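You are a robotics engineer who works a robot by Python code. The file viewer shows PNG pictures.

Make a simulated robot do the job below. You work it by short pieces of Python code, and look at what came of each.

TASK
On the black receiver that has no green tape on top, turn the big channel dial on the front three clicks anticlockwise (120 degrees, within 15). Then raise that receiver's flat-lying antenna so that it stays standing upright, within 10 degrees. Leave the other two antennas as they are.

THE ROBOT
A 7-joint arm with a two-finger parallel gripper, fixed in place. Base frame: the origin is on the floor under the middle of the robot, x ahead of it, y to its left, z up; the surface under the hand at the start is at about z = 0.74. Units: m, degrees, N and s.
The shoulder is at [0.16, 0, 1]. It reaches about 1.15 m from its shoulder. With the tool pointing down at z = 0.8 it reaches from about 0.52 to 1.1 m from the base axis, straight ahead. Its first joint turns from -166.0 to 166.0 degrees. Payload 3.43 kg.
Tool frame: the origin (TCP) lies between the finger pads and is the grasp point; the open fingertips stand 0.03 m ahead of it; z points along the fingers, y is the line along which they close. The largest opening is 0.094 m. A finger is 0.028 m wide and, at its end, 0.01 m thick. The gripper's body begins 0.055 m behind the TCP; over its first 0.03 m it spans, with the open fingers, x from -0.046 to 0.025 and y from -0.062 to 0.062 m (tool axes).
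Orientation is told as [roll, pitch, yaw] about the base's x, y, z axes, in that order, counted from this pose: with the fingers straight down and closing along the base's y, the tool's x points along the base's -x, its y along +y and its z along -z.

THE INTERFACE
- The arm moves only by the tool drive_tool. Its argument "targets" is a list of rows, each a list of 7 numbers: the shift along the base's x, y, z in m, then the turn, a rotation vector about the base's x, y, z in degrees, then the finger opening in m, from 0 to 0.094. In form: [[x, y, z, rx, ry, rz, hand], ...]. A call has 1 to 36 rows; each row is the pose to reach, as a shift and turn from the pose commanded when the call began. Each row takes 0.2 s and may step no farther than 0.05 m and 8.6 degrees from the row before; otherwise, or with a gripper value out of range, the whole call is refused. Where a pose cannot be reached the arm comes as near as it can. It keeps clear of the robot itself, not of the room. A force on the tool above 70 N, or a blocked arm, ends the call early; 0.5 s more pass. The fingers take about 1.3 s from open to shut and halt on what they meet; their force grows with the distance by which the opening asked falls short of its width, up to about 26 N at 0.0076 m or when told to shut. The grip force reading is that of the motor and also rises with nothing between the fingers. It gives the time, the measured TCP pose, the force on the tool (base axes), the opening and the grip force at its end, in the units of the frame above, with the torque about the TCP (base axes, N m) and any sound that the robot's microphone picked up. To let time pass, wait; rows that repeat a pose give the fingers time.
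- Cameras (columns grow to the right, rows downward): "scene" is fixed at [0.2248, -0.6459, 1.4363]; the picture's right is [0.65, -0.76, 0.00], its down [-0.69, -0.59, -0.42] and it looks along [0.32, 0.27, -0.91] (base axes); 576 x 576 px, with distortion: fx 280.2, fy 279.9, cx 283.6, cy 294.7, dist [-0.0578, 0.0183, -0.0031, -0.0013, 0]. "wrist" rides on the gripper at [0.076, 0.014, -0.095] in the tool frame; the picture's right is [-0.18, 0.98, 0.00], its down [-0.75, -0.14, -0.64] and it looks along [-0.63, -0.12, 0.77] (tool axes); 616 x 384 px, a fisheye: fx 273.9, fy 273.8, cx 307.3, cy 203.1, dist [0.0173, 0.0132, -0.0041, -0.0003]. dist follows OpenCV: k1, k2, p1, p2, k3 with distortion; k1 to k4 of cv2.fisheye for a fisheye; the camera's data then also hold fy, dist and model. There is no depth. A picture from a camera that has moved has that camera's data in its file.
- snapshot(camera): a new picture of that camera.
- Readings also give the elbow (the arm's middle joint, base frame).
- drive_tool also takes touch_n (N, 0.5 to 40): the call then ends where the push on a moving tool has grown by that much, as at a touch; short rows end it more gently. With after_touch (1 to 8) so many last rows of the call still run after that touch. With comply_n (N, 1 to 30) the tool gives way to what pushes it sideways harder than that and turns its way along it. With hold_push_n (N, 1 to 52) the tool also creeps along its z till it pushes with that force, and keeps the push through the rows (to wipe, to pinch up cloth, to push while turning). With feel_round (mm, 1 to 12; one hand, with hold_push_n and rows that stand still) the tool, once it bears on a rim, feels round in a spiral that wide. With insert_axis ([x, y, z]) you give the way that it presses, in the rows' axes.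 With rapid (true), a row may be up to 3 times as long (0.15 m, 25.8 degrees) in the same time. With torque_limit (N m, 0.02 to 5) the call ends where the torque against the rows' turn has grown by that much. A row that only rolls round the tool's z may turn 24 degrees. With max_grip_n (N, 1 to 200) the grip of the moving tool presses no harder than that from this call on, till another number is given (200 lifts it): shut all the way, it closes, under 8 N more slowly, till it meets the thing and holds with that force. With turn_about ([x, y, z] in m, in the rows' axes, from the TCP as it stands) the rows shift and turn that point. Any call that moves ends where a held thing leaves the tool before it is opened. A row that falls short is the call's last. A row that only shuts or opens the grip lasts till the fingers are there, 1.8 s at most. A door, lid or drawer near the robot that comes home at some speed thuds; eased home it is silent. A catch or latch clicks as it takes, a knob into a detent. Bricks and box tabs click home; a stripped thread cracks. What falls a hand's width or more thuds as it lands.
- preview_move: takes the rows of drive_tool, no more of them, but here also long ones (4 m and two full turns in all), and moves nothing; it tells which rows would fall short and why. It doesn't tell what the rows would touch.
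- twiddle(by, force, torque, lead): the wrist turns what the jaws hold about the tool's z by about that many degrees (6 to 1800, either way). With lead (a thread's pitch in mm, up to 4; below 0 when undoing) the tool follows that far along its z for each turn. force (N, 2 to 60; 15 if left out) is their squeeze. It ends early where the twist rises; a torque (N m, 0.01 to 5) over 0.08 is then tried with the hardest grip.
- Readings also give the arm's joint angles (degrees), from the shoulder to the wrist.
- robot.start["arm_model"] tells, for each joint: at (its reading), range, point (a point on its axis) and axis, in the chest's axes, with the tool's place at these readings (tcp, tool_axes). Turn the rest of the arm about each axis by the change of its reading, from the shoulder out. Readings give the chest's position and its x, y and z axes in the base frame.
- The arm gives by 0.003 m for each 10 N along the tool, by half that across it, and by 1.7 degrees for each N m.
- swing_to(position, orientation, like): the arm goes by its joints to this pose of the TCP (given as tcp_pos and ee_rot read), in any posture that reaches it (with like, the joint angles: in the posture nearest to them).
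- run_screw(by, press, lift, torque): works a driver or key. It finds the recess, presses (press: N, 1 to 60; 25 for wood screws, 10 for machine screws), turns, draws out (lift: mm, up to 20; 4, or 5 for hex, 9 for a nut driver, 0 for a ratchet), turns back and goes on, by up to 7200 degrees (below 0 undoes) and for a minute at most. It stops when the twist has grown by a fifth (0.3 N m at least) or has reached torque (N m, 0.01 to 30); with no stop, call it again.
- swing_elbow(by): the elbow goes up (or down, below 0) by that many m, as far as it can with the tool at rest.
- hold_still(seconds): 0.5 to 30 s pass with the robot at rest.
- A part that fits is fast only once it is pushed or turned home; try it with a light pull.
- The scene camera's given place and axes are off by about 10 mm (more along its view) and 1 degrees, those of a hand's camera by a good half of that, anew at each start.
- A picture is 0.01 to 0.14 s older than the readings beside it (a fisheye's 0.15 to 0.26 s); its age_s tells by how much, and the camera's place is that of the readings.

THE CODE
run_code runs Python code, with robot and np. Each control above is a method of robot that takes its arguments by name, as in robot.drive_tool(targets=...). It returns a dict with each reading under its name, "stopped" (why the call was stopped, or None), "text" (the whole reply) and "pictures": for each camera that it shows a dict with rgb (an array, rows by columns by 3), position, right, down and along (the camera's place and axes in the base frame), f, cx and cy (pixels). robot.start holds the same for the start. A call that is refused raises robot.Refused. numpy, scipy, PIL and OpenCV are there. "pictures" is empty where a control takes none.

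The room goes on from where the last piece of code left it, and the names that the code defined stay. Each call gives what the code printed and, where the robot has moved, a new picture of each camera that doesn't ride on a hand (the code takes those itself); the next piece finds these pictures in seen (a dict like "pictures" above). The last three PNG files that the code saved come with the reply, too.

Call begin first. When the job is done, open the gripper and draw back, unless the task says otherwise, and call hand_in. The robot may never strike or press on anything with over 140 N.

Request:
begin()

```text
The code runs in /workdir/runs/start0.
time_s: 0.0
tcp_pos: [0.4153, -0.322, 1.0955]
ee_rot: [0.1, 0.0, 0.0]
wrist_force: [-0.8, 0.5, -0.7]
wrist_torque: [0.01, -0.02, 0.05]
finger_gap: 0.0939
finger_force: 0.1
joint angles: [51.6, -3.5, -0.1, 125.3, 0.0, 58.1, -51.7]
elbow: [0.1673, -0.0104, 1.502]
chest position: [0.1605, -0.0003, 0.9978]
chest axes: [[1.0, 0.0, -0.0004], [0.0, 1.0, 0.0], [0.0004, 0.0, 1.0]]
at 0 s; pictures: scene
```

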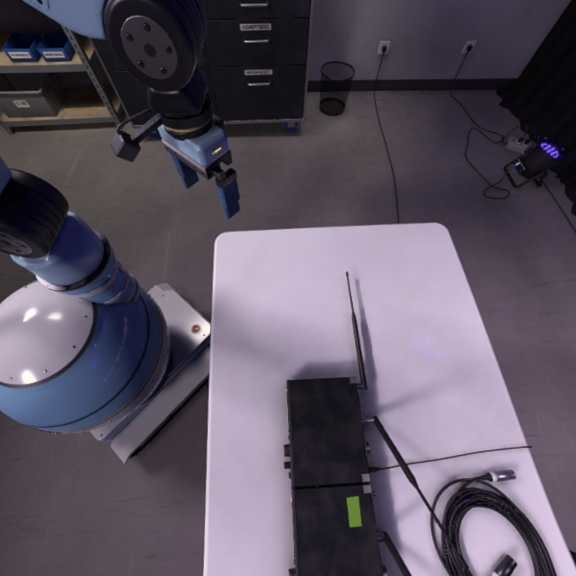

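```python
from PIL import Image
import cv2
print({k:v for k,v in robot.start.items() if k not in ('pictures',)})
s=robot.snapshot(camera='wrist')
print(s.keys())
p=s['pictures']['wrist']
print({k:v for k,v in p.items() if k!='rgb'})
Image.fromarray(p['rgb']).save('w.png')
ps=robot.start['pictures']['scene']
print({k:v for k,v in ps.items() if k!='rgb'})
Image.fromarray(ps['rgb'][250:576,230:556]).resize((1304,1304),Image.BICUBIC).save('s.png')
```

```text
{'stopped': None, 'text': 'time_s: 0.0\ntcp_pos: [0.4153, -0.322, 1.0955]\nee_rot: [0.1, 0.0, 0.0]\nwrist_force: [-0.8, 0.5, -0.7]\nwrist_torque: [0.01, -0.02, 0.05]\nfinger_gap: 0.0939\nfinger_force: 0.1\njoint angles: [51.6, -3.5, -0.1, 125.3, 0.0, 58.1, -51.7]\nelbow: [0.1673, -0.0104, 1.502]\nchest position: [0.1605, -0.0003, 0.9978]\nchest axes: [[1.0, 0.0, -0.0004], [0.0, 1.0, 0.0], [0.0004, 0.0, 1.0]]', 'time_s': 0.0, 'tcp_pos': [0.4153, -0.322, 1.0955], 'ee_rot': [0.1, 0.0, 0.0], 'wrist_force': [-0.8, 0.5, -0.7], 'wrist_torque': [0.01, -0.02, 0.05], 'finger_gap': 0.0939, 'finger_force': 0.1, 'joint angles': [51.6, -3.5, -0.1, 125.3, 0.0, 58.1, -51.7], 'elbow': [0.1673, -0.0104, 1.502], 'chest position': [0.1605, -0.0003, 0.9978], 'chest axes': [[1.0, 0.0, -0.0004], [0.0, 1.0, 0.0], [0.0004, 0.0, 1.0]], 'arm_model': {'at': [51.6, -3.48, -0.06, 125.34, -0.01, 58.15, -51.65], 'range': [[-164.0, 164.0], [-84.0, 118.0], [-147.0, 147.0], [2.0, 147.0], [-164.0, 164.0], [-115.0, 115.0], [-172.0, 172.0]], 'point': [[-0.0003, 0.0, -0.1585], [-0.0004, 0.0, 0.0015], [-0.0061, 0.0071, 0.1507], [0.0072, -0.0098, 0.5014], [0.0957, -0.1218, 0.4632], [0.2541, -0.3219, 0.3047], [0.2541, -0.3219, 0.2347]], 'axis': [[0.0004, 0.0, -1.0], [0.7837, 0.6212, 0.0003], [-0.0381, 0.0476, 0.9981], [0.7843, 0.6204, 0.0004], [0.5271, -0.6661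, -0.5277], [0.7842, 0.6205, 0.0002], [0.0002, 0.0001, -1.0]], 'slides': [False, False, False, False, False, False, False], 'tcp': [0.2542, -0.3219, 0.0997], 'tool_axes': [[-1.0, -0.0001, -0.0002], [-0.0001, 1.0, 0.0001], [0.0002, 0.0001, -1.0]]}}
dict_keys(['stopped', 'text', 'taken', 'pictures'])
{'position': array([ 0.3394, -0.3077,  1.1916]), 'right': array([0.1836, 0.983 , 0.001 ]), 'down': array([ 0.7539, -0.1415,  0.6415]), 'along': array([ 0.6307, -0.117 , -0.7671]), 'f': 273.9, 'cx': 307.3, 'cy': 203.1, 'fy': 273.8, 'dist': array([ 0.0173,  0.0132, -0.0041, -0.0003]), 'model': 'fisheye', 'age_s': 0.178}
{'position': array([ 0.2248, -0.6459,  1.4363]), 'right': array([ 0.645 , -0.7642,  0.    ]), 'down': array([-0.6934, -0.5853, -0.4203]), 'along': array([ 0.3212,  0.2711, -0.9074]), 'f': 280.2, 'cx': 283.6, 'cy': 294.7, 'fy': 279.9, 'dist': array([-0.0578,  0.0183, -0.0031, -0.0013,  0.    ]), 'model': 'radial', 'age_s': 0.112}
at 0 s; pictures: w.png, s.png
```

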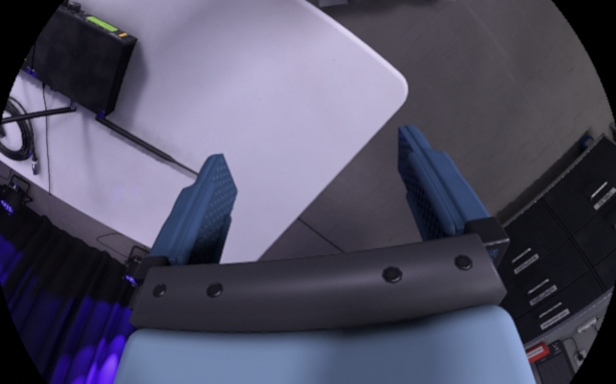

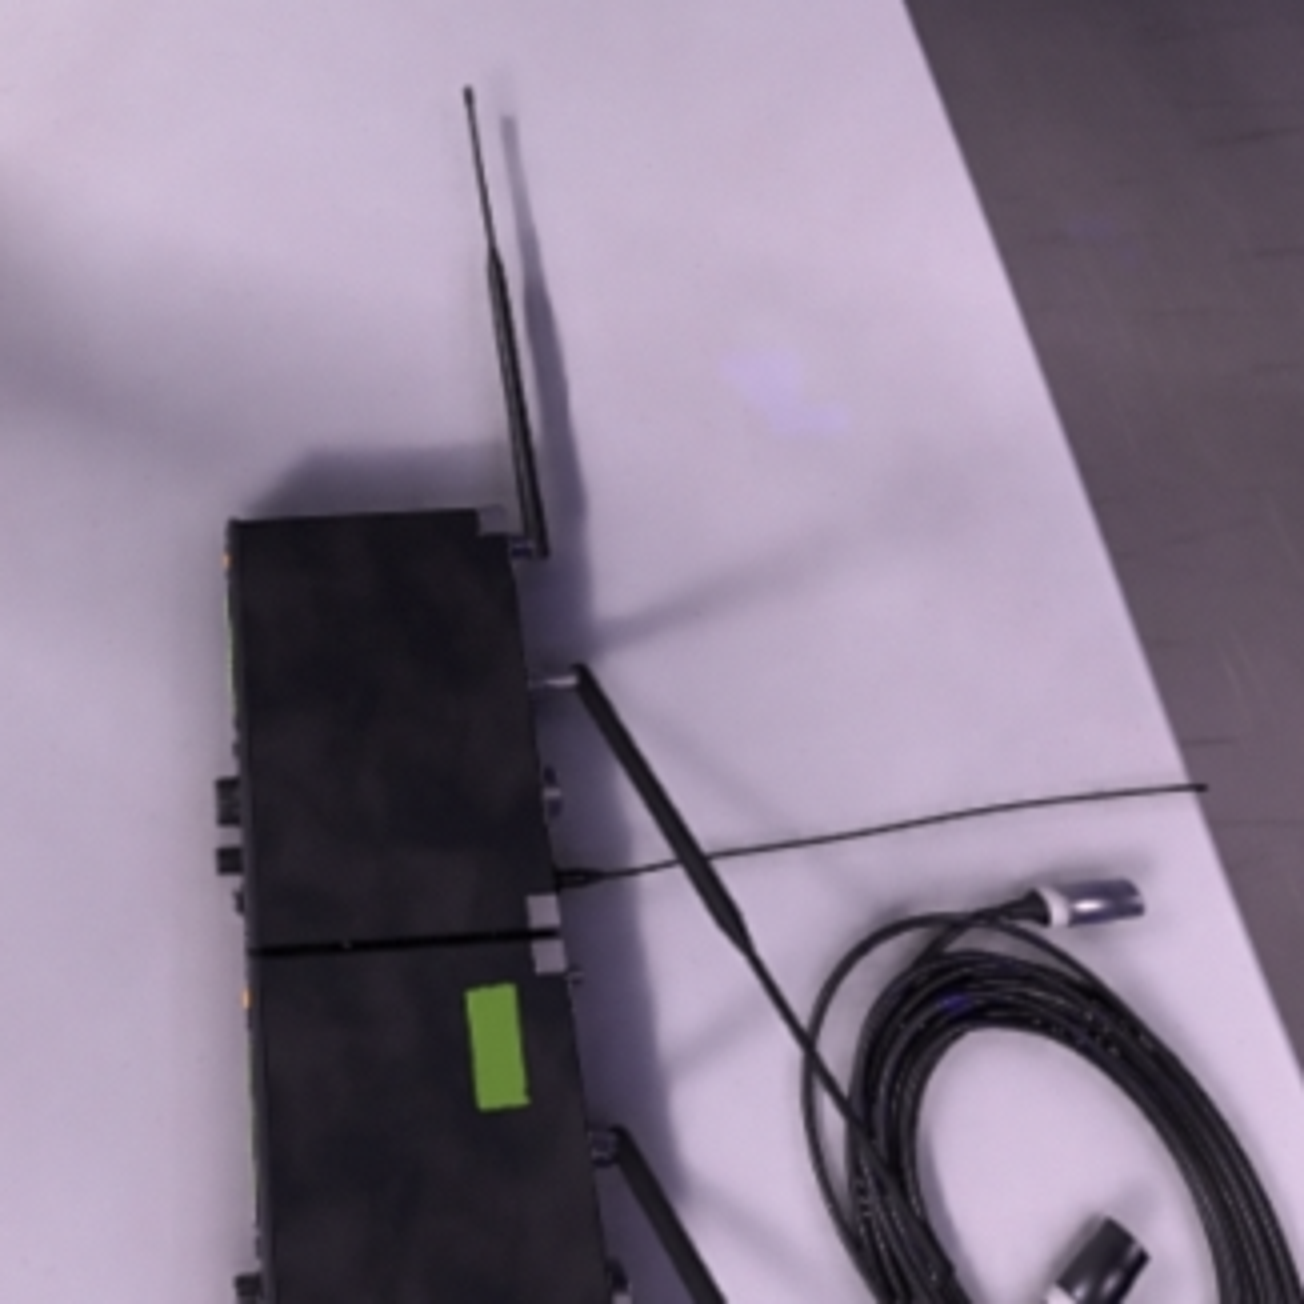

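```python
from scipy.spatial.transform import Rotation as Rot
np.set_printoptions(precision=4,suppress=True)
def ray(p,u,v):
    K=np.array([[p['f'],0,p['cx']],[0,p['fy'],p['cy']],[0,0,1]])
    pt=np.array([[[u,v]]],float)
    if p['model']=='fisheye':
        x=(u-p['cx'])/p['f'];y=(v-p['cy'])/p['fy']
        rd=np.hypot(x,y);th=rd;k=p['dist']
        for i in range(30): th=rd/(1+k[0]*th**2+k[1]*th**4+k[2]*th**6+k[3]*th**8)
        d=np.array([x/rd*np.sin(th),y/rd*np.sin(th),np.cos(th)])
    else:
        n=cv2.undistortPoints(pt,K,np.array(p['dist']))[0,0]
        d=np.array([n[0],n[1],1]);d/=np.linalg.norm(d)
    return d[0]*p['right']+d[1]*p['down']+d[2]*p['along']
def onz(p,u,v,z):
    d=ray(p,u,v);o=p['position'];return o+d*(z-o[2])/d[2]
def proj(p,X):
    X=np.array(X,float)-p['position'];c=np.array([X@p['right'],X@p['down'],X@p['along']])
    if p['model']=='fisheye':
        r=np.hypot(c[0],c[1]);th=np.arctan2(r,c[2]);k=p['dist']
        rd=th*(1+k[0]*th**2+k[1]*th**4+k[2]*th**6+k[3]*th**8)
        return np.array([p['cx']+p['f']*rd*c[0]/r,p['cy']+p['fy']*rd*c[1]/r])
    K=np.array([[p['f'],0,p['cx']],[0,p['fy'],p['cy']],[0,0,1]])
    return cv2.projectPoints(c[None],np.zeros(3),np.zeros(3),K,np.array(p['dist']))[0][0,0]
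def tri(obs):
    A=np.zeros((3,3));b=np.zeros(3)
    for p,u,v in obs:
        d=ray(p,u,v);M=np.eye(3)-np.outer(d,d);A+=M;b+=M@p['position']
    X=np.linalg.solve(A,b)
    return X,[np.round(proj(p,X)-np.array([u,v]),1) for p,u,v in obs]
S0=ps;W0=p
def c(u,v): return (230+(u+.5)/4-.5,250+(v+.5)/4-.5)
for n,uv,z in [('FL',c(232,522),.785),('BL',c(503,509),.785),('FR',c(250,950),.785),('BR',c(558,932),.785),('dial',c(218,800),.765),('hinge',c(540,550),.765),('tip',c(468,90),.765),('ant2',c(580,678),.765),('tc1',(216,233),.74),('tc2',(446,223),.74),('te',(204,570),.74)]:
    print(n,onz(S0,*uv,z))
print(tri([(S0,*c(232,522)),(W0,137,38)]))
print(tri([(S0,*c(540,550)),(W0,100,118)]))
print(tri([(S0,*c(503,509)),(W0,109,113)]))
Image.fromarray(W0['rgb'][0:200,0:260]).resize((1300,1000),Image.BICUBIC).save('w.png')
```

```text
FL [ 0.2984 -0.5957  0.785 ]
BL [ 0.4028 -0.7096  0.785 ]
FR [ 0.1437 -0.737   0.785 ]
BR [ 0.248  -0.8511  0.785 ]
dial [ 0.184  -0.6822  0.765 ]
hinge [ 0.4027 -0.7416  0.765 ]
tip [ 0.6266 -0.5338  0.765 ]
ant2 [ 0.3593 -0.7979  0.765 ]
tc1 [ 0.4969 -0.1454  0.74  ]
tc2 [ 0.996  -0.6715  0.74  ]
te [-0.0807 -0.7024  0.74  ]
(array([ 0.3005, -0.5919,  0.7445]), [array([-0.9,  0.6]), array([0.1, 1.5])])
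(array([ 0.4068, -0.7438,  0.7495]), [array([-0.,  0.]), array([-0.,  0.])])
(array([ 0.4078, -0.7121,  0.7539]), [array([-1.1,  1. ]), array([0.3, 1.7])])
at 0 s; pictures: w.png
```

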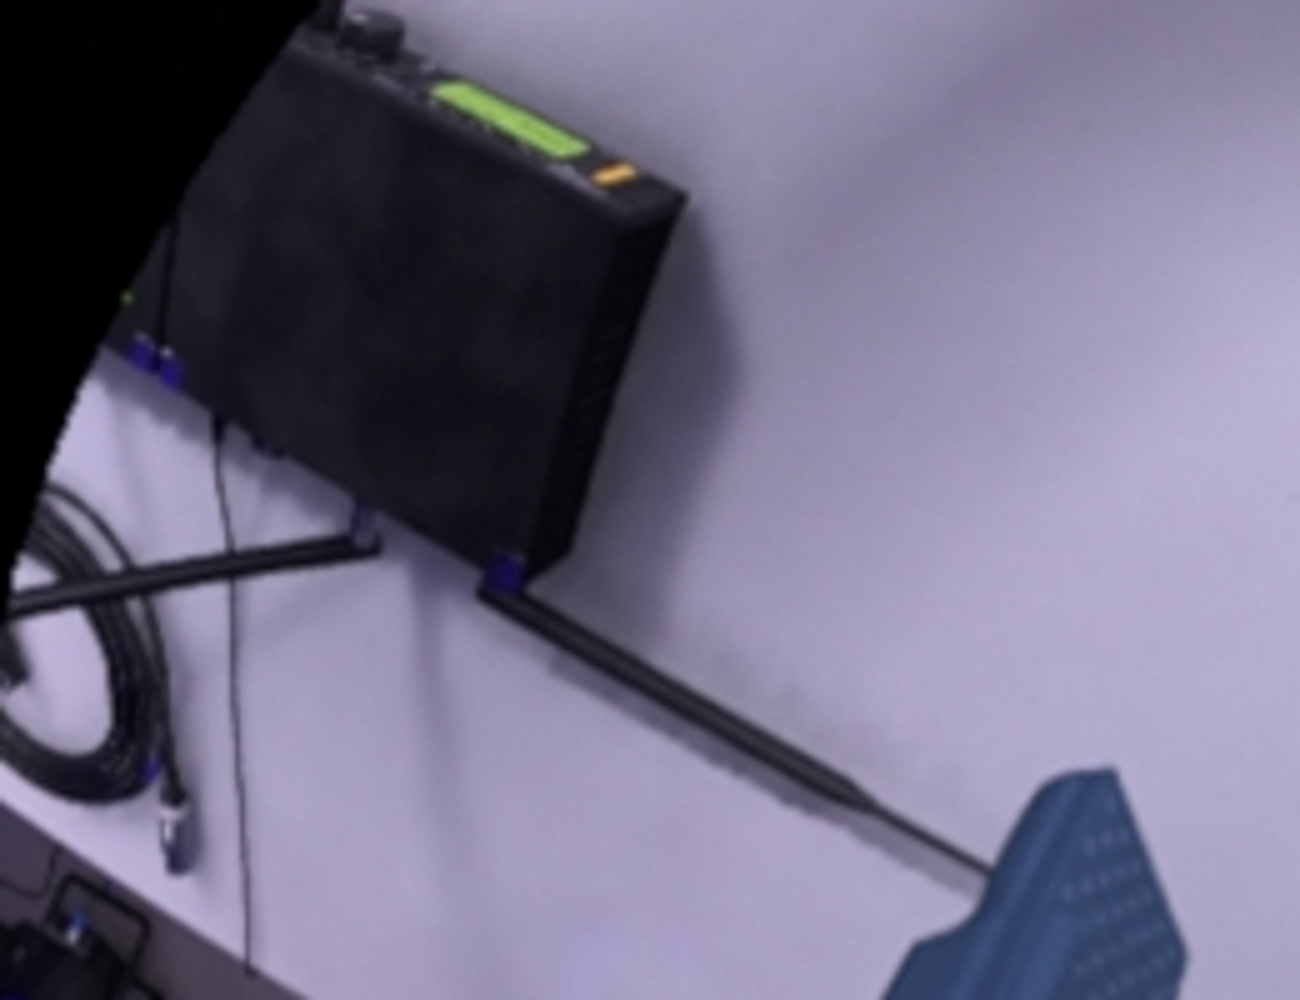

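```python
R0=np.diag([-1.,1,-1])
def Rof(rpy): return Rot.from_euler('xyz',rpy,degrees=True).as_matrix()@R0
def rpyof(R): return Rot.from_matrix(R@R0.T).as_euler('xyz',degrees=True)
last=robot.start
cmdP=np.array(last['tcp_pos']);cmdR=Rof([0,0,0]);cmdG=0.094
def show(r):
    print('t',r['time_s'],'pos',r['tcp_pos'],'rot',r['ee_rot'],'F',r['wrist_force'],'T',r['wrist_torque'],'gap',r['finger_gap'],'gf',r['finger_force'],'stop',r['stopped'])
    ex=[l for l in r['text'].split('\n') if not l.startswith(('time_s','tcp_pos','ee_rot','wrist_','finger_','chest','elbow'))]
    print('   ',' | '.join(ex))
def rows_of(poses):
    return [list(map(float,list(P-cmdP)+list(Rot.from_matrix(R@cmdR.T).as_rotvec(degrees=True))+[g])) for P,R,g in poses]
def run(poses,verbose=True,**kw):
    global cmdP,cmdR,cmdG,last
    r=robot.drive_tool(targets=rows_of(poses),**kw);last=r
    if r['stopped']:
        cmdP=np.array(r['tcp_pos']);cmdR=Rof(r['ee_rot']);cmdG=poses[-1][2]
    else:
        cmdP,cmdR,cmdG=np.array(poses[-1][0]),poses[-1][1],poses[-1][2]
    if verbose: show(r)
    return r
def line(P=None,R=None,g=None,step=0.03,astep=6,P0=None,Rs=None):
    P0=cmdP if P0 is None else P0;Rs=cmdR if Rs is None else Rs
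    P=P0 if P is None else np.array(P,float);R=Rs if R is None else R;g=cmdG if g is None else g
    rv=Rot.from_matrix(R@Rs.T).as_rotvec()
    n=max(1,int(np.ceil(np.linalg.norm(P-P0)/step)),int(np.ceil(np.degrees(np.linalg.norm(rv))/astep)))
    return [(P0+(P-P0)*i/n,Rot.from_rotvec(rv*i/n).as_matrix()@Rs,g) for i in range(1,n+1)]
def goto(P=None,R=None,g=None,step=0.03,astep=6,**kw):
    ps=line(P,R,g,step,astep)
    while ps:
        r=run(ps[:36],**kw);ps=ps[36:]
        if r['stopped']: break
    return r
def prev(poses):
    r=robot.preview_move(targets=rows_of(poses));print(r['text']);return r
def snap(name=None,cam='wrist',scale=2,crop=None,rot=False):
    p=robot.snapshot(camera=cam)['pictures'][cam]
    if name: save(p,name,scale,crop,rot)
    return p
def save(p,name,scale=2,crop=None,rot=False,gamma=1):
    a=p['rgb']
    if crop: a=a[crop[1]:crop[3],crop[0]:crop[2]]
    if gamma!=1: a=(255*(a/255.)**gamma).astype(np.uint8)
    im=Image.fromarray(a).resize((int(a.shape[1]*scale),int(a.shape[0]*scale)),Image.BICUBIC)
    if rot: im=im.rotate(180)
    im.save(name)
dv=np.array([0.674,-0.738,0]);dv/=np.linalg.norm(dv);ev=np.array([-dv[1],dv[0],0]);up=np.array([0,0,1.])
yaw=np.degrees(np.arctan2(dv[1],dv[0]));print(yaw,ev)
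D0=np.array([0.184,-0.682,0.765])
P=D0-0.08*dv+0.02*ev;P[2]=0.90
prev(line(P,Rof([0,0,yaw])))
```

```text
-47.59519959915906 [0.7384 0.6744 0.    ]
every row is in reach
at 0 s; pictures: scene
```

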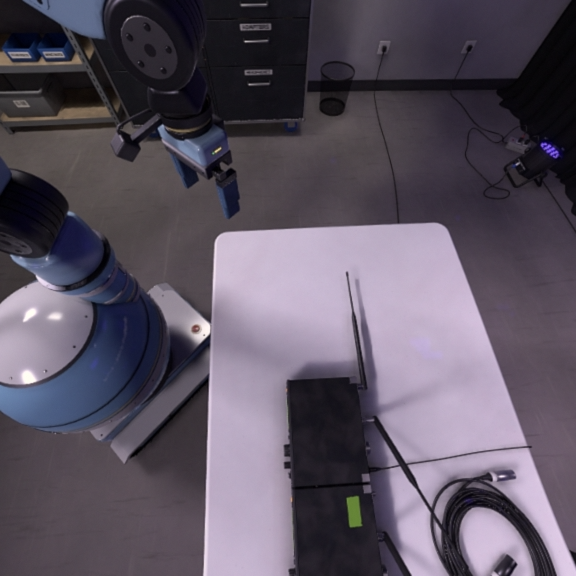

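```python
goto(P,Rof([0,0,yaw]))
W1=snap('w.png',scale=2.5,rot=True)
```

```text
t 4.1 pos [0.1443, -0.6088, 0.9018] rot [0.1, 0.2, -47.6] F [0.1, 0.6, 0.2] T [-0.02, 0.0, -0.03] gap 0.0939 gf 0.0 stop None
    joint angles: [77.4, 31.0, -18.2, 108.7, 13.7, 42.6, -55.8] | joints allow a turn about the tool's z of: [270.0, -180.0]
at 4 s; pictures: scene, w.png
```

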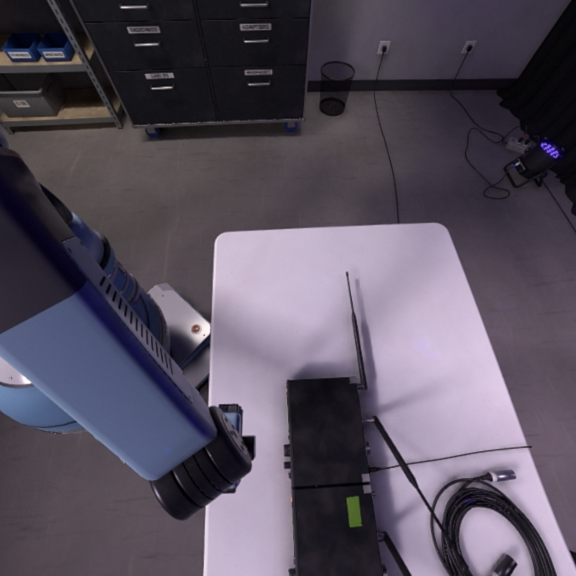

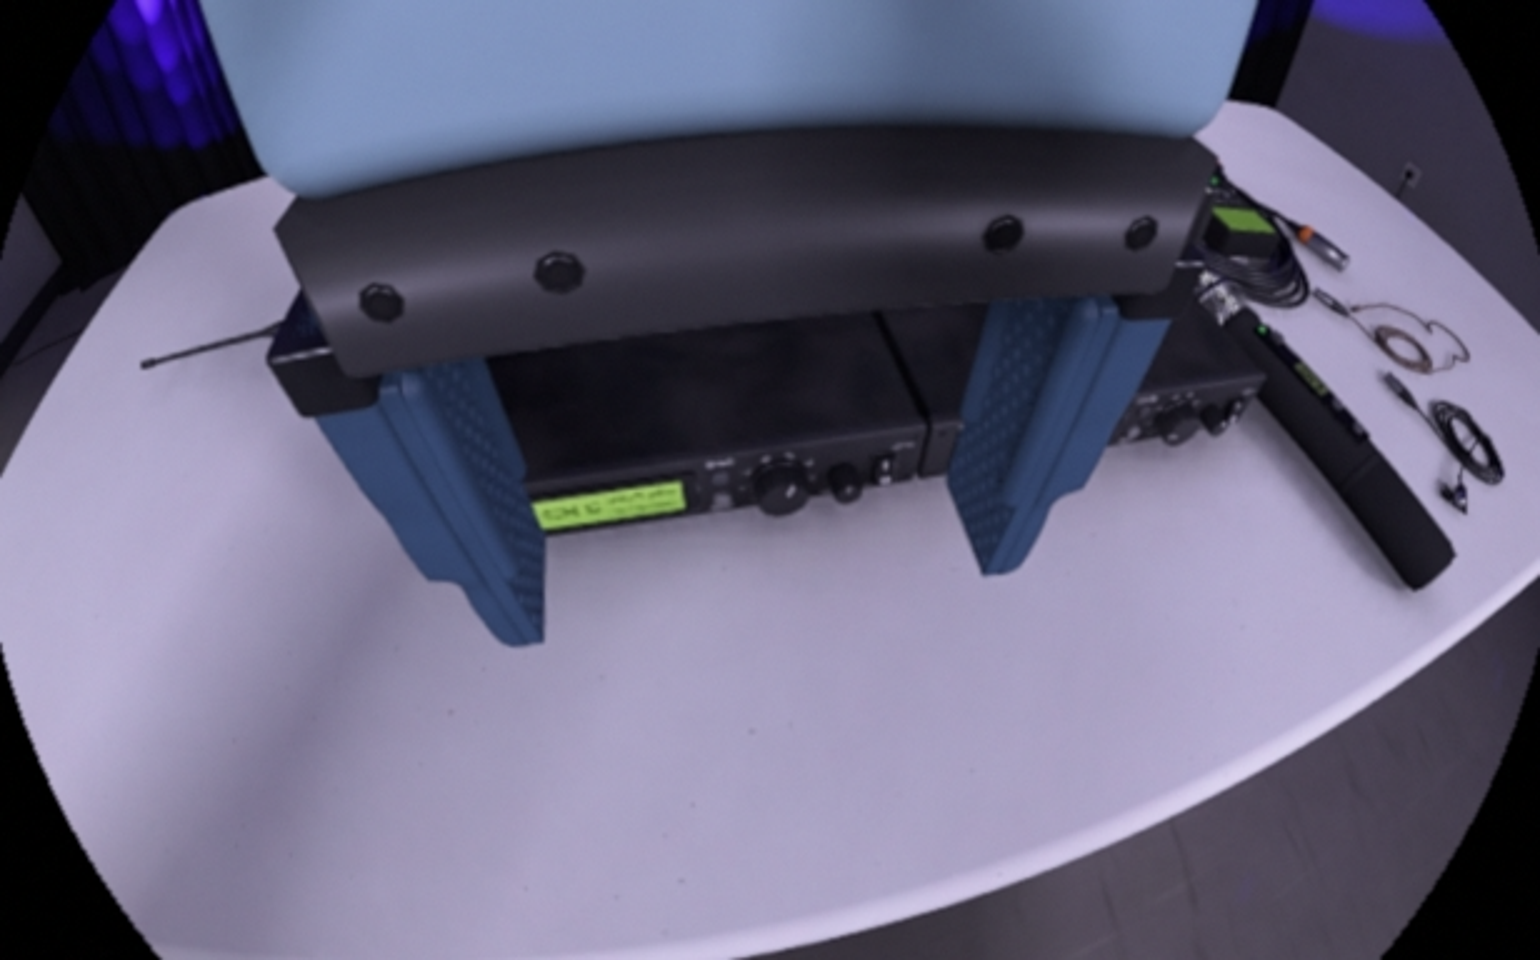

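```python
def Rtilt(phi,flip=False):
    # fingers tilt toward +dv by phi
    R=Rof([0,0,yaw+(180 if flip else 0)])
    return Rot.from_rotvec(-np.radians(phi)*ev).as_matrix()@R
print(Rtilt(30)[:,2])
save(W1,'w1.png',scale=8,crop=(230,160,410,220),rot=True,gamma=0.6)
P=D0-0.06*dv+0.0*ev;P[2]=0.82
goto(P,Rtilt(15))
W2=snap('w.png',scale=2.5,rot=True)
```

```text
[ 0.3372 -0.3692 -0.866 ]
t 5.2 pos [0.1414, -0.6393, 0.8224] rot [-0.3, -14.8, -47.4] F [0.3, 0.5, -1.5] T [0.02, 0.04, -0.01] gap 0.0939 gf 0.1 stop None
    joint angles: [93.5, 36.6, -2.1, 111.3, 30.0, 24.8, -74.3] | joints allow a turn about the tool's z of: [280.0, -180.0]
at 5 s; pictures: scene, w1.png, w.png
```

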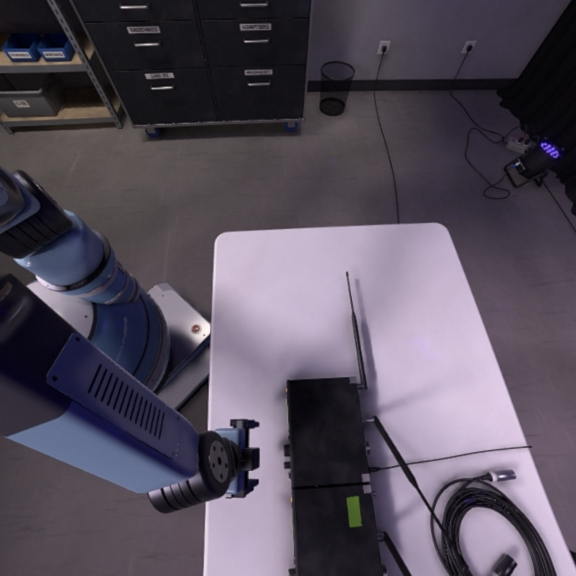

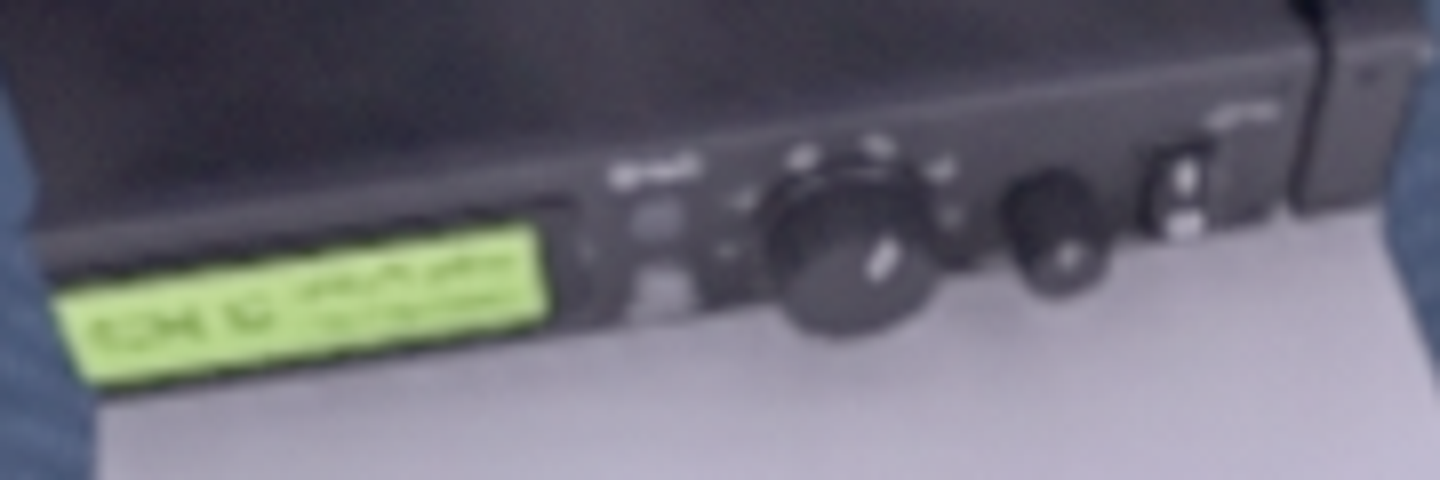

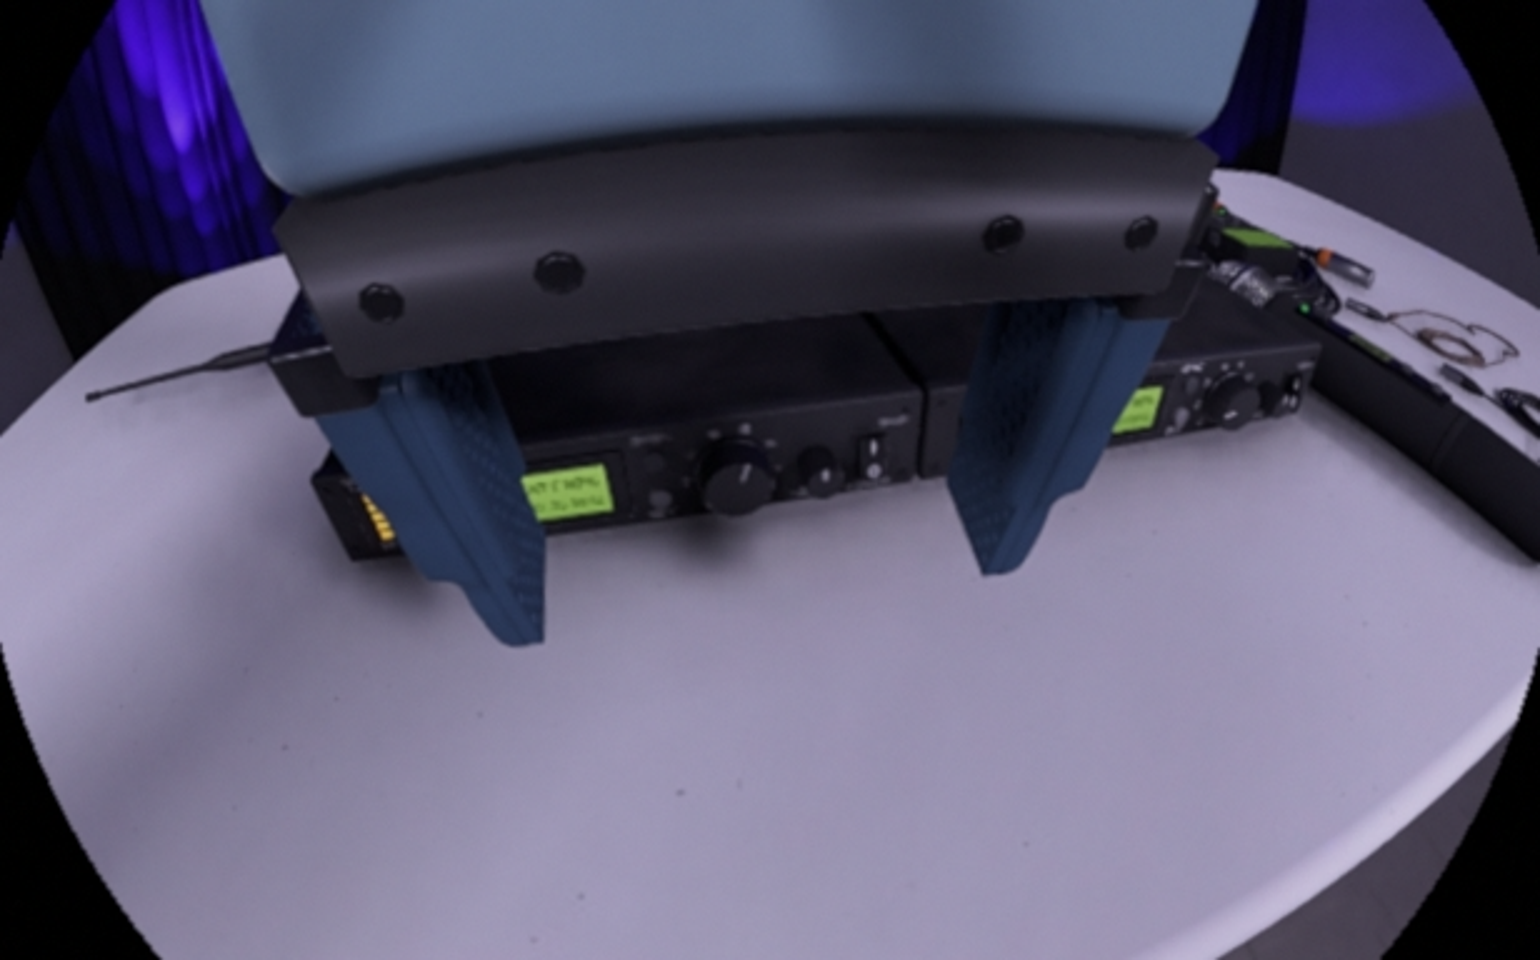

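```python
P=D0-0.045*dv+0.0*ev;P[2]=0.80
goto(P,Rtilt(25))
W3=snap()
save(W3,'w.png',scale=2.5,rot=True,gamma=0.7)
save(W2,'w2.png',scale=8,crop=(230,160,410,240),rot=False,gamma=0.6)
save(W3,'w3.png',scale=8,crop=(230,150,410,250),rot=False,gamma=0.6)
```

```text
t 6.1 pos [0.1518, -0.6492, 0.8019] rot [-0.1, -24.8, -47.4] F [0.3, 0.4, 0.0] T [0.01, 0.0, -0.03] gap 0.0939 gf 0.0 stop None
    joint angles: [108.0, 39.8, 14.9, 113.4, 39.7, 14.7, -87.8] | joints allow a turn about the tool's z of: [290.0, -180.0]
at 6 s; pictures: scene, w.png, w2.png, w3.png
```

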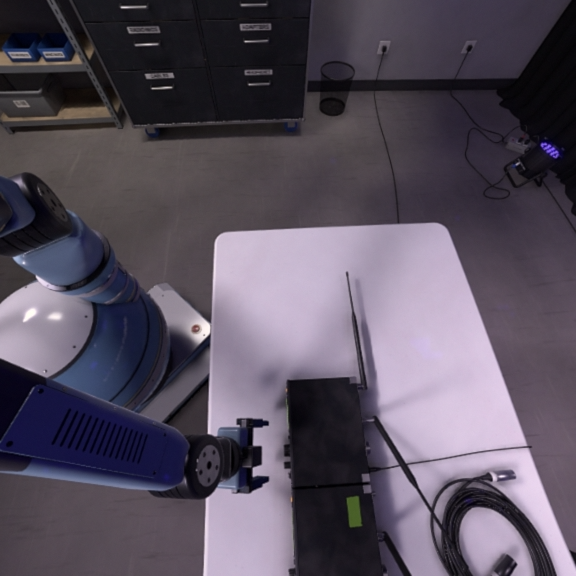

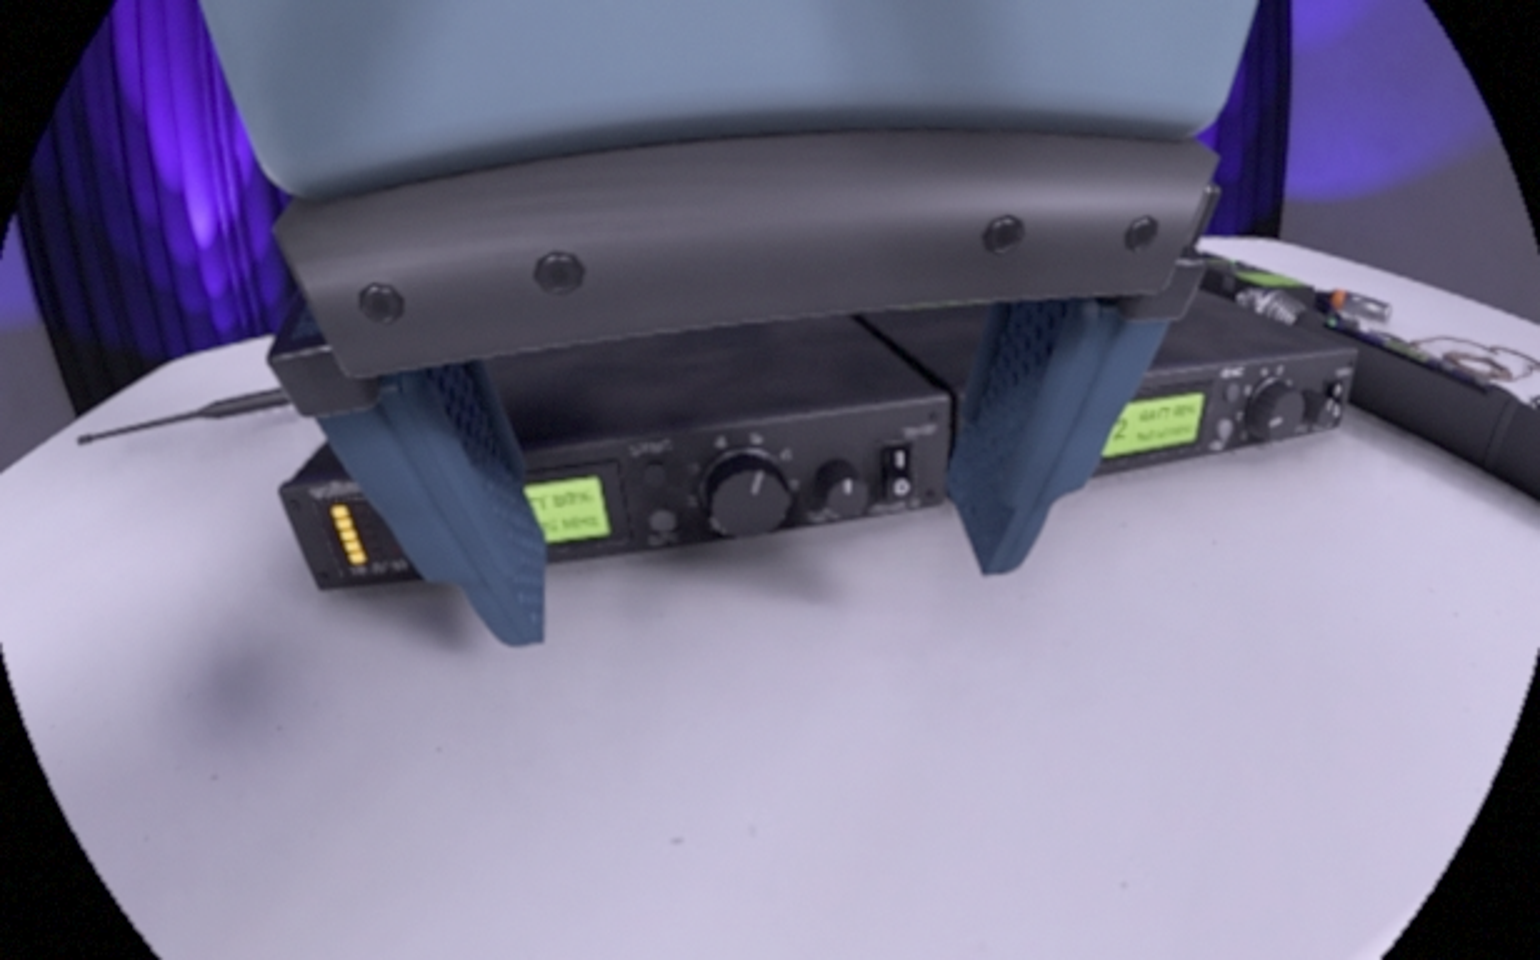

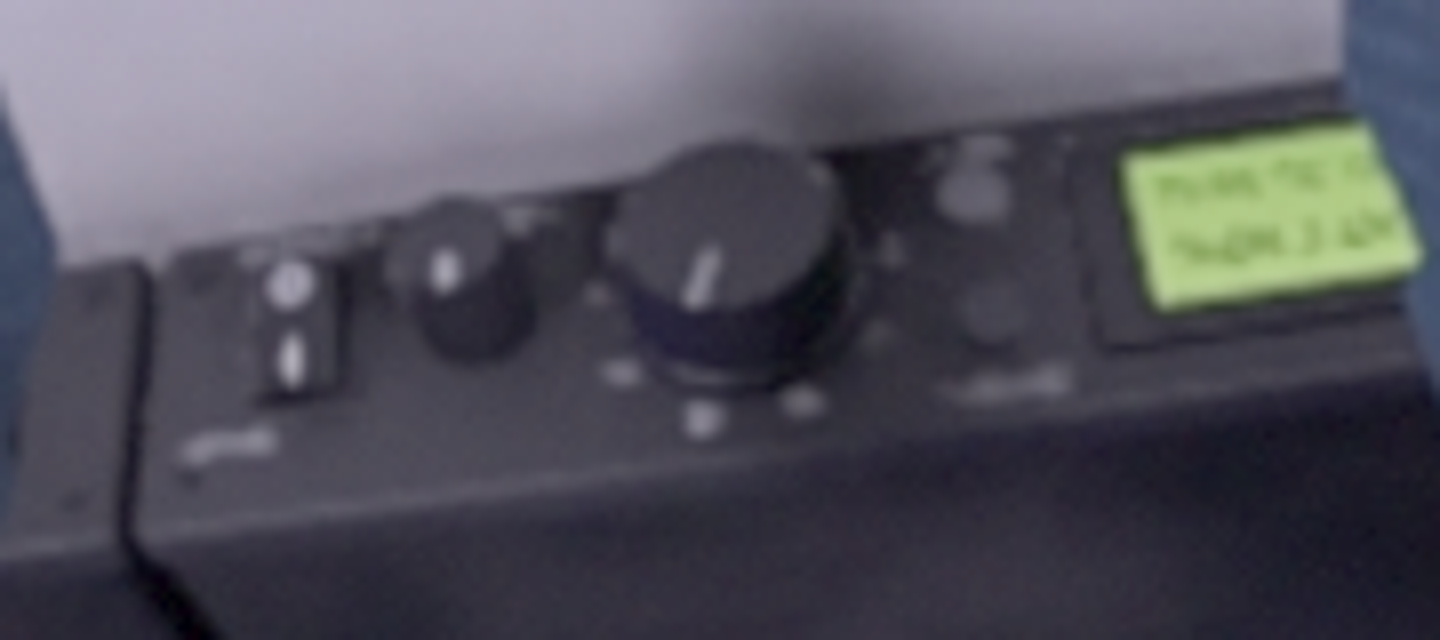

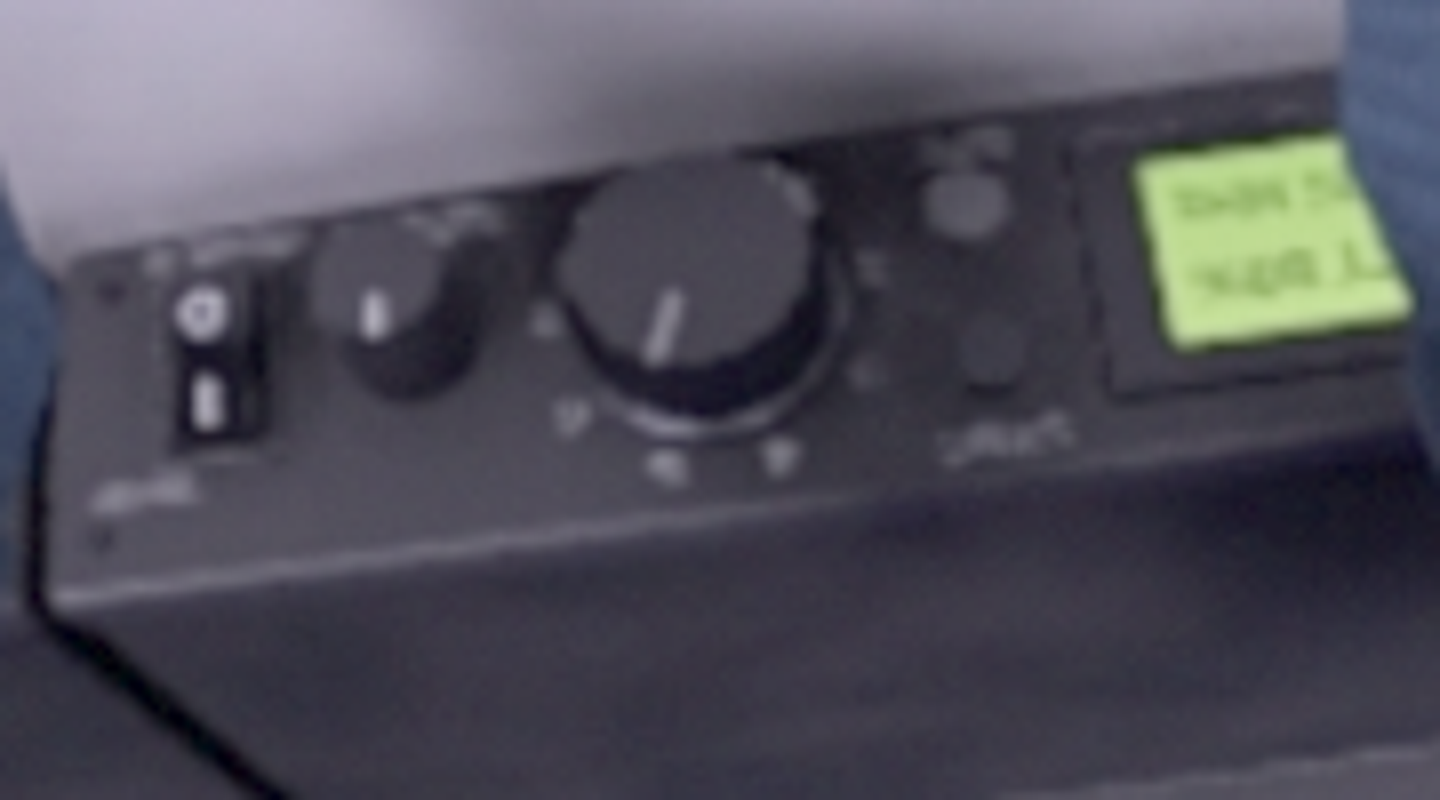

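```python
f1=lambda a,b:(W1,230+(1440-a)/8-.5,160+(480-b)/8-.5)
f2=lambda a,b:(W2,230+a/8-.5,160+b/8-.5)
f3=lambda a,b:(W3,230+a/8-.5,150+b/8-.5)
F={'dptr':[f1(881,260),f2(703,277),f3(665,327)],
'dface':[f1(855,282),f2(723,224),f3(688,260)],
'vptr':[f1(1068,256),f2(446,271),f3(375,314)],
'vface':[f2(444,247),f3(378,283)],
'I':[f1(1186,178),f2(291,361),f3(207,402)],
'O':[f1(1184,222),f2(290,284),f3(201,313)],
'5':[f1(877,147),f2(704,420),f3(668,467)],
'4':[f1(803,158),f2(803,402),f3(780,457)],
'6':[f1(943,170),f2(623,373),f3(572,415)],
'dTR':[f1(535,222),f2(1155,310),f3(1175,350)],
'dBR':[f1(552,315),f2(1122,155),f3(1134,160)],
'btn':[f1(662,287),f2(975,193),f3(966,205)]}
B=np.array([dv,ev,up])
for k,o in F.items():
    X,res=tri(o);print(k,X,(B@(X-D0))*1000,res)
```

```text
dptr [ 0.1845 -0.6873  0.7726] [ 4.2892 -3.2312  7.5798] [array([ 0. , -0.4]), array([1.6, 1. ]), array([-1.9, -0.6])]
dface [ 0.188  -0.6876  0.7649] [ 6.8428 -0.8648 -0.0663] [array([-0.4, -0.4]), array([1.9, 1.2]), array([-1.6, -0.9])]
vptr [ 0.1662 -0.7039  0.7674] [  4.1283 -27.9051   2.4412] [array([ 0.4, -0.3]), array([1.4, 0.9]), array([-2.1, -0.4])]
vface [ 0.1641 -0.6995  0.7675] [ -0.5152 -26.4784   2.5312] [array([2. , 0.1]), array([-2.3,  0. ])]
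I [ 0.1586 -0.7227  0.7688] [ 12.8895 -46.2253   3.8035] [array([ 0.7, -0.3]), array([1.1, 0.7]), array([-2.3, -0.3])]
O [ 0.1576 -0.7223  0.76  ] [ 11.9866 -46.637   -5.0273] [array([ 0.8, -0.3]), array([0.9, 1. ]), array([-2.3, -0.4])]
5 [ 0.1917 -0.6985  0.7794] [17.3501 -5.4262 14.3554] [array([-0.2, -0.2]), array([1.7, 0.5]), array([-1.7, -0.3])]
4 [ 0.1985 -0.6915  0.7798] [16.7251  4.2953 14.8222] [array([-0.2, -0.4]), array([1.8, 1.1]), array([-1.7, -0.7])]
6 [ 0.1852 -0.7033  0.7735] [ 16.494  -13.4649   8.455 ] [array([ 0.5, -0.4]), array([1. , 0.9]), array([-1.9, -0.4])]
dTR [ 0.224  -0.6676  0.7752] [16.3251 39.2377 10.199 ] [array([-0.3, -0.4]), array([1.8, 1.1]), array([-1.7, -0.7])]
dBR [ 0.2226 -0.6663  0.7571] [14.4162 39.0898 -7.9132] [array([-0.2, -0.4]), array([1.5, 0.9]), array([-1.4, -0.6])]
btn [ 0.2118 -0.6772  0.7587] [15.1831 23.775  -6.2518] [array([-0.4, -0.3]), array([1.5, 1. ]), array([-1.2, -0.7])]
at 6 s; pictures: none, as the robot has not moved
```

```python
r=robot.hold_still(seconds=1.0);show(r);print(r['elbow'])
W3b=snap()
print(W3['position'],W3b['position'],W3['along'],W3b['along'])
def shift(pa,pb,box=(240,165,370,215)):
    a=cv2.cvtColor(pa['rgb'],cv2.COLOR_RGB2GRAY).astype(np.float32)[box[1]:box[3],box[0]:box[2]]
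    b=cv2.cvtColor(pb['rgb'],cv2.COLOR_RGB2GRAY).astype(np.float32)[box[1]:box[3],box[0]:box[2]]
    M=np.eye(2,3,dtype=np.float32)
    cc,M=cv2.findTransformECC(a,b,M,cv2.MOTION_TRANSLATION)
    return cc,M[:,2]
print(shift(W3,W3b))
print(cmdP)
```

```text
t 7.1 pos [0.1514, -0.6492, 0.8014] rot [-0.1, -24.9, -47.4] F [0.3, 0.1, 0.0] T [-0.01, -0.02, -0.01] gap 0.0939 gf 0.1 stop None
    mean force: [0.03, 0.31, -0.05] | joint angles: [108.3, 39.9, 15.1, 113.4, 39.7, 14.7, -88.0]
[0.0617, -0.334, 1.355]
[ 0.0915 -0.5592  0.8578] [ 0.0902 -0.559   0.8548] [ 0.5159 -0.7398 -0.4317] [ 0.518  -0.7394 -0.4301]
(0.992749651084211, array([-1.1823, -2.6266], dtype=float32))
[ 0.1537 -0.6488  0.8   ]
at 7 s; pictures: scene
```

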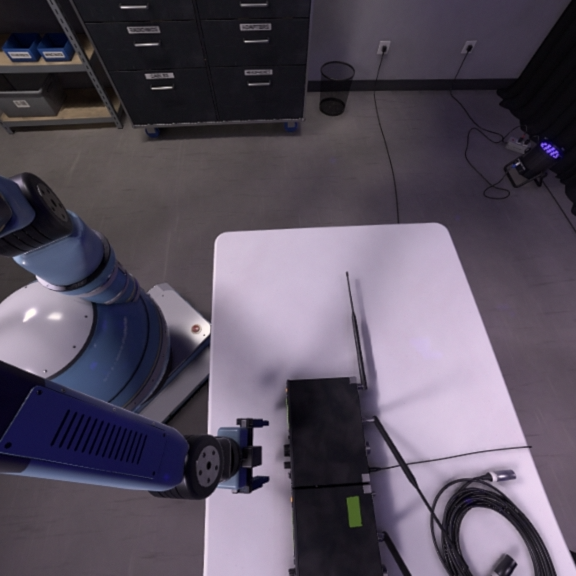

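```python
def look(name=None,t=0.6,**kw):
    r=robot.hold_still(seconds=t)
    p=robot.snapshot(camera='wrist')['pictures']['wrist']
    p['tcp']=np.array(r['tcp_pos']);p['R']=Rof(r['ee_rot']);p['cmdP']=cmdP.copy();p['cmdR']=cmdR.copy()
    print('look: err mm',(B@(p['tcp']-cmdP))*1000,'rot err',Rot.from_matrix(p['R']@cmdR.T).as_rotvec(degrees=True),'cam in tool',p['R'].T@(p['position']-p['tcp']),'F',r.get('mean force',r.get('mean_force')))
    if name: save(p,name,**kw)
    return p
def L(d,e,z): return D0+d*dv+e*ev+(z-D0[2])*up
V=[]
V.append(look())
for d,e,z,ph in [(-0.04,0.025,0.80,10),(-0.04,-0.03,0.80,10),(-0.03,0,0.82,0),(-0.04,0.0,0.79,0)]:
    goto(L(d,e,z),Rtilt(ph))
    V.append(look())
print(r.keys())
ims=[Image.fromarray((255*(v['rgb'][130:260,200:430]/255.)**0.6).astype(np.uint8)).resize((690,390),Image.BICUBIC) for v in V]
M=Image.new('RGB',(1380,1170))
for i,im in enumerate(ims): M.paste(im,((i%2)*690,(i//2)*390))
M.save('m.png')
```

```text
look: err mm [-1.2038 -1.9527  1.4   ] rot err [0.0125 0.1344 0.153 ] cam in tool [ 0.0753  0.0158 -0.0939] F [0.19, 0.12, 0.3]
t 8.8 pos [0.1745, -0.6359, 0.8016] rot [0.1, -10.1, -47.7] F [0.4, 0.0, 1.4] T [0.02, -0.02, 0.0] gap 0.0939 gf 0.1 stop None
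    joint angles: [84.5, 39.0, -8.3, 110.3, 28.2, 26.4, -67.9] | joints allow a turn about the tool's z of: [270.0, -180.0]
look: err mm [-0.4531 -0.7853  1.5   ] rot err [ 0.0663 -0.0728 -0.0874] cam in tool [ 0.0759  0.015  -0.0956] F [-0.39, -0.44, -0.02]
t 10.2 pos [0.1357, -0.6726, 0.8036] rot [0.1, -10.0, -47.6] F [-0.1, 0.0, 0.0] T [0.01, 0.01, 0.0] gap 0.0939 gf 0.1 stop None
    joint angles: [87.7, 41.9, -9.0, 103.7, 26.9, 30.7, -69.3] | joints allow a turn about the tool's z of: [270.0, -180.0]
look: err mm [0.407  0.8831 3.6   ] rot err [-0.0738 -0.0674 -0.0048] cam in tool [ 0.0758  0.0144 -0.0947] F [0.22, 0.08, -0.04]
t 11.7 pos [0.1645, -0.6604, 0.8218] rot [0.0, -0.2, -47.5] F [0.3, 0.2, -0.5] T [0.05, 0.01, 0.0] gap 0.0939 gf 0.1 stop None
    joint angles: [76.5, 41.7, -18.0, 101.9, 19.2, 39.4, -57.7] | joints allow a turn about the tool's z of: [260.0, -180.0]
look: err mm [1.0354 0.3152 1.7   ] rot err [-0.0064 -0.1413 -0.0047] cam in tool [ 0.076   0.0145 -0.0963] F [-0.19, 0.03, -0.12]
t 13.1 pos [0.1563, -0.6531, 0.7923] rot [0.1, -0.1, -47.6] F [0.7, -0.1, -0.3] T [-0.01, 0.02, 0.0] gap 0.0939 gf 0.0 stop None
    joint angles: [78.0, 43.5, -16.8, 103.3, 20.1, 36.1, -59.3] | joints allow a turn about the tool's z of: [270.0, -180.0]
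look: err mm [-0.0871 -1.0384  2.5   ] rot err [-0.0064 -0.1413 -0.0047] cam in tool [ 0.0768  0.0168 -0.095 ] F [0.11, -0.02, 0.3]
dict_keys(['stopped', 'text', 'time_s', 'tcp_pos', 'ee_rot', 'wrist_force', 'mean force', 'wrist_torque', 'finger_gap', 'finger_force', 'joint angles', 'elbow', 'chest position', 'chest axes', 'pictures'])
at 14 s; pictures: scene, m.png
```

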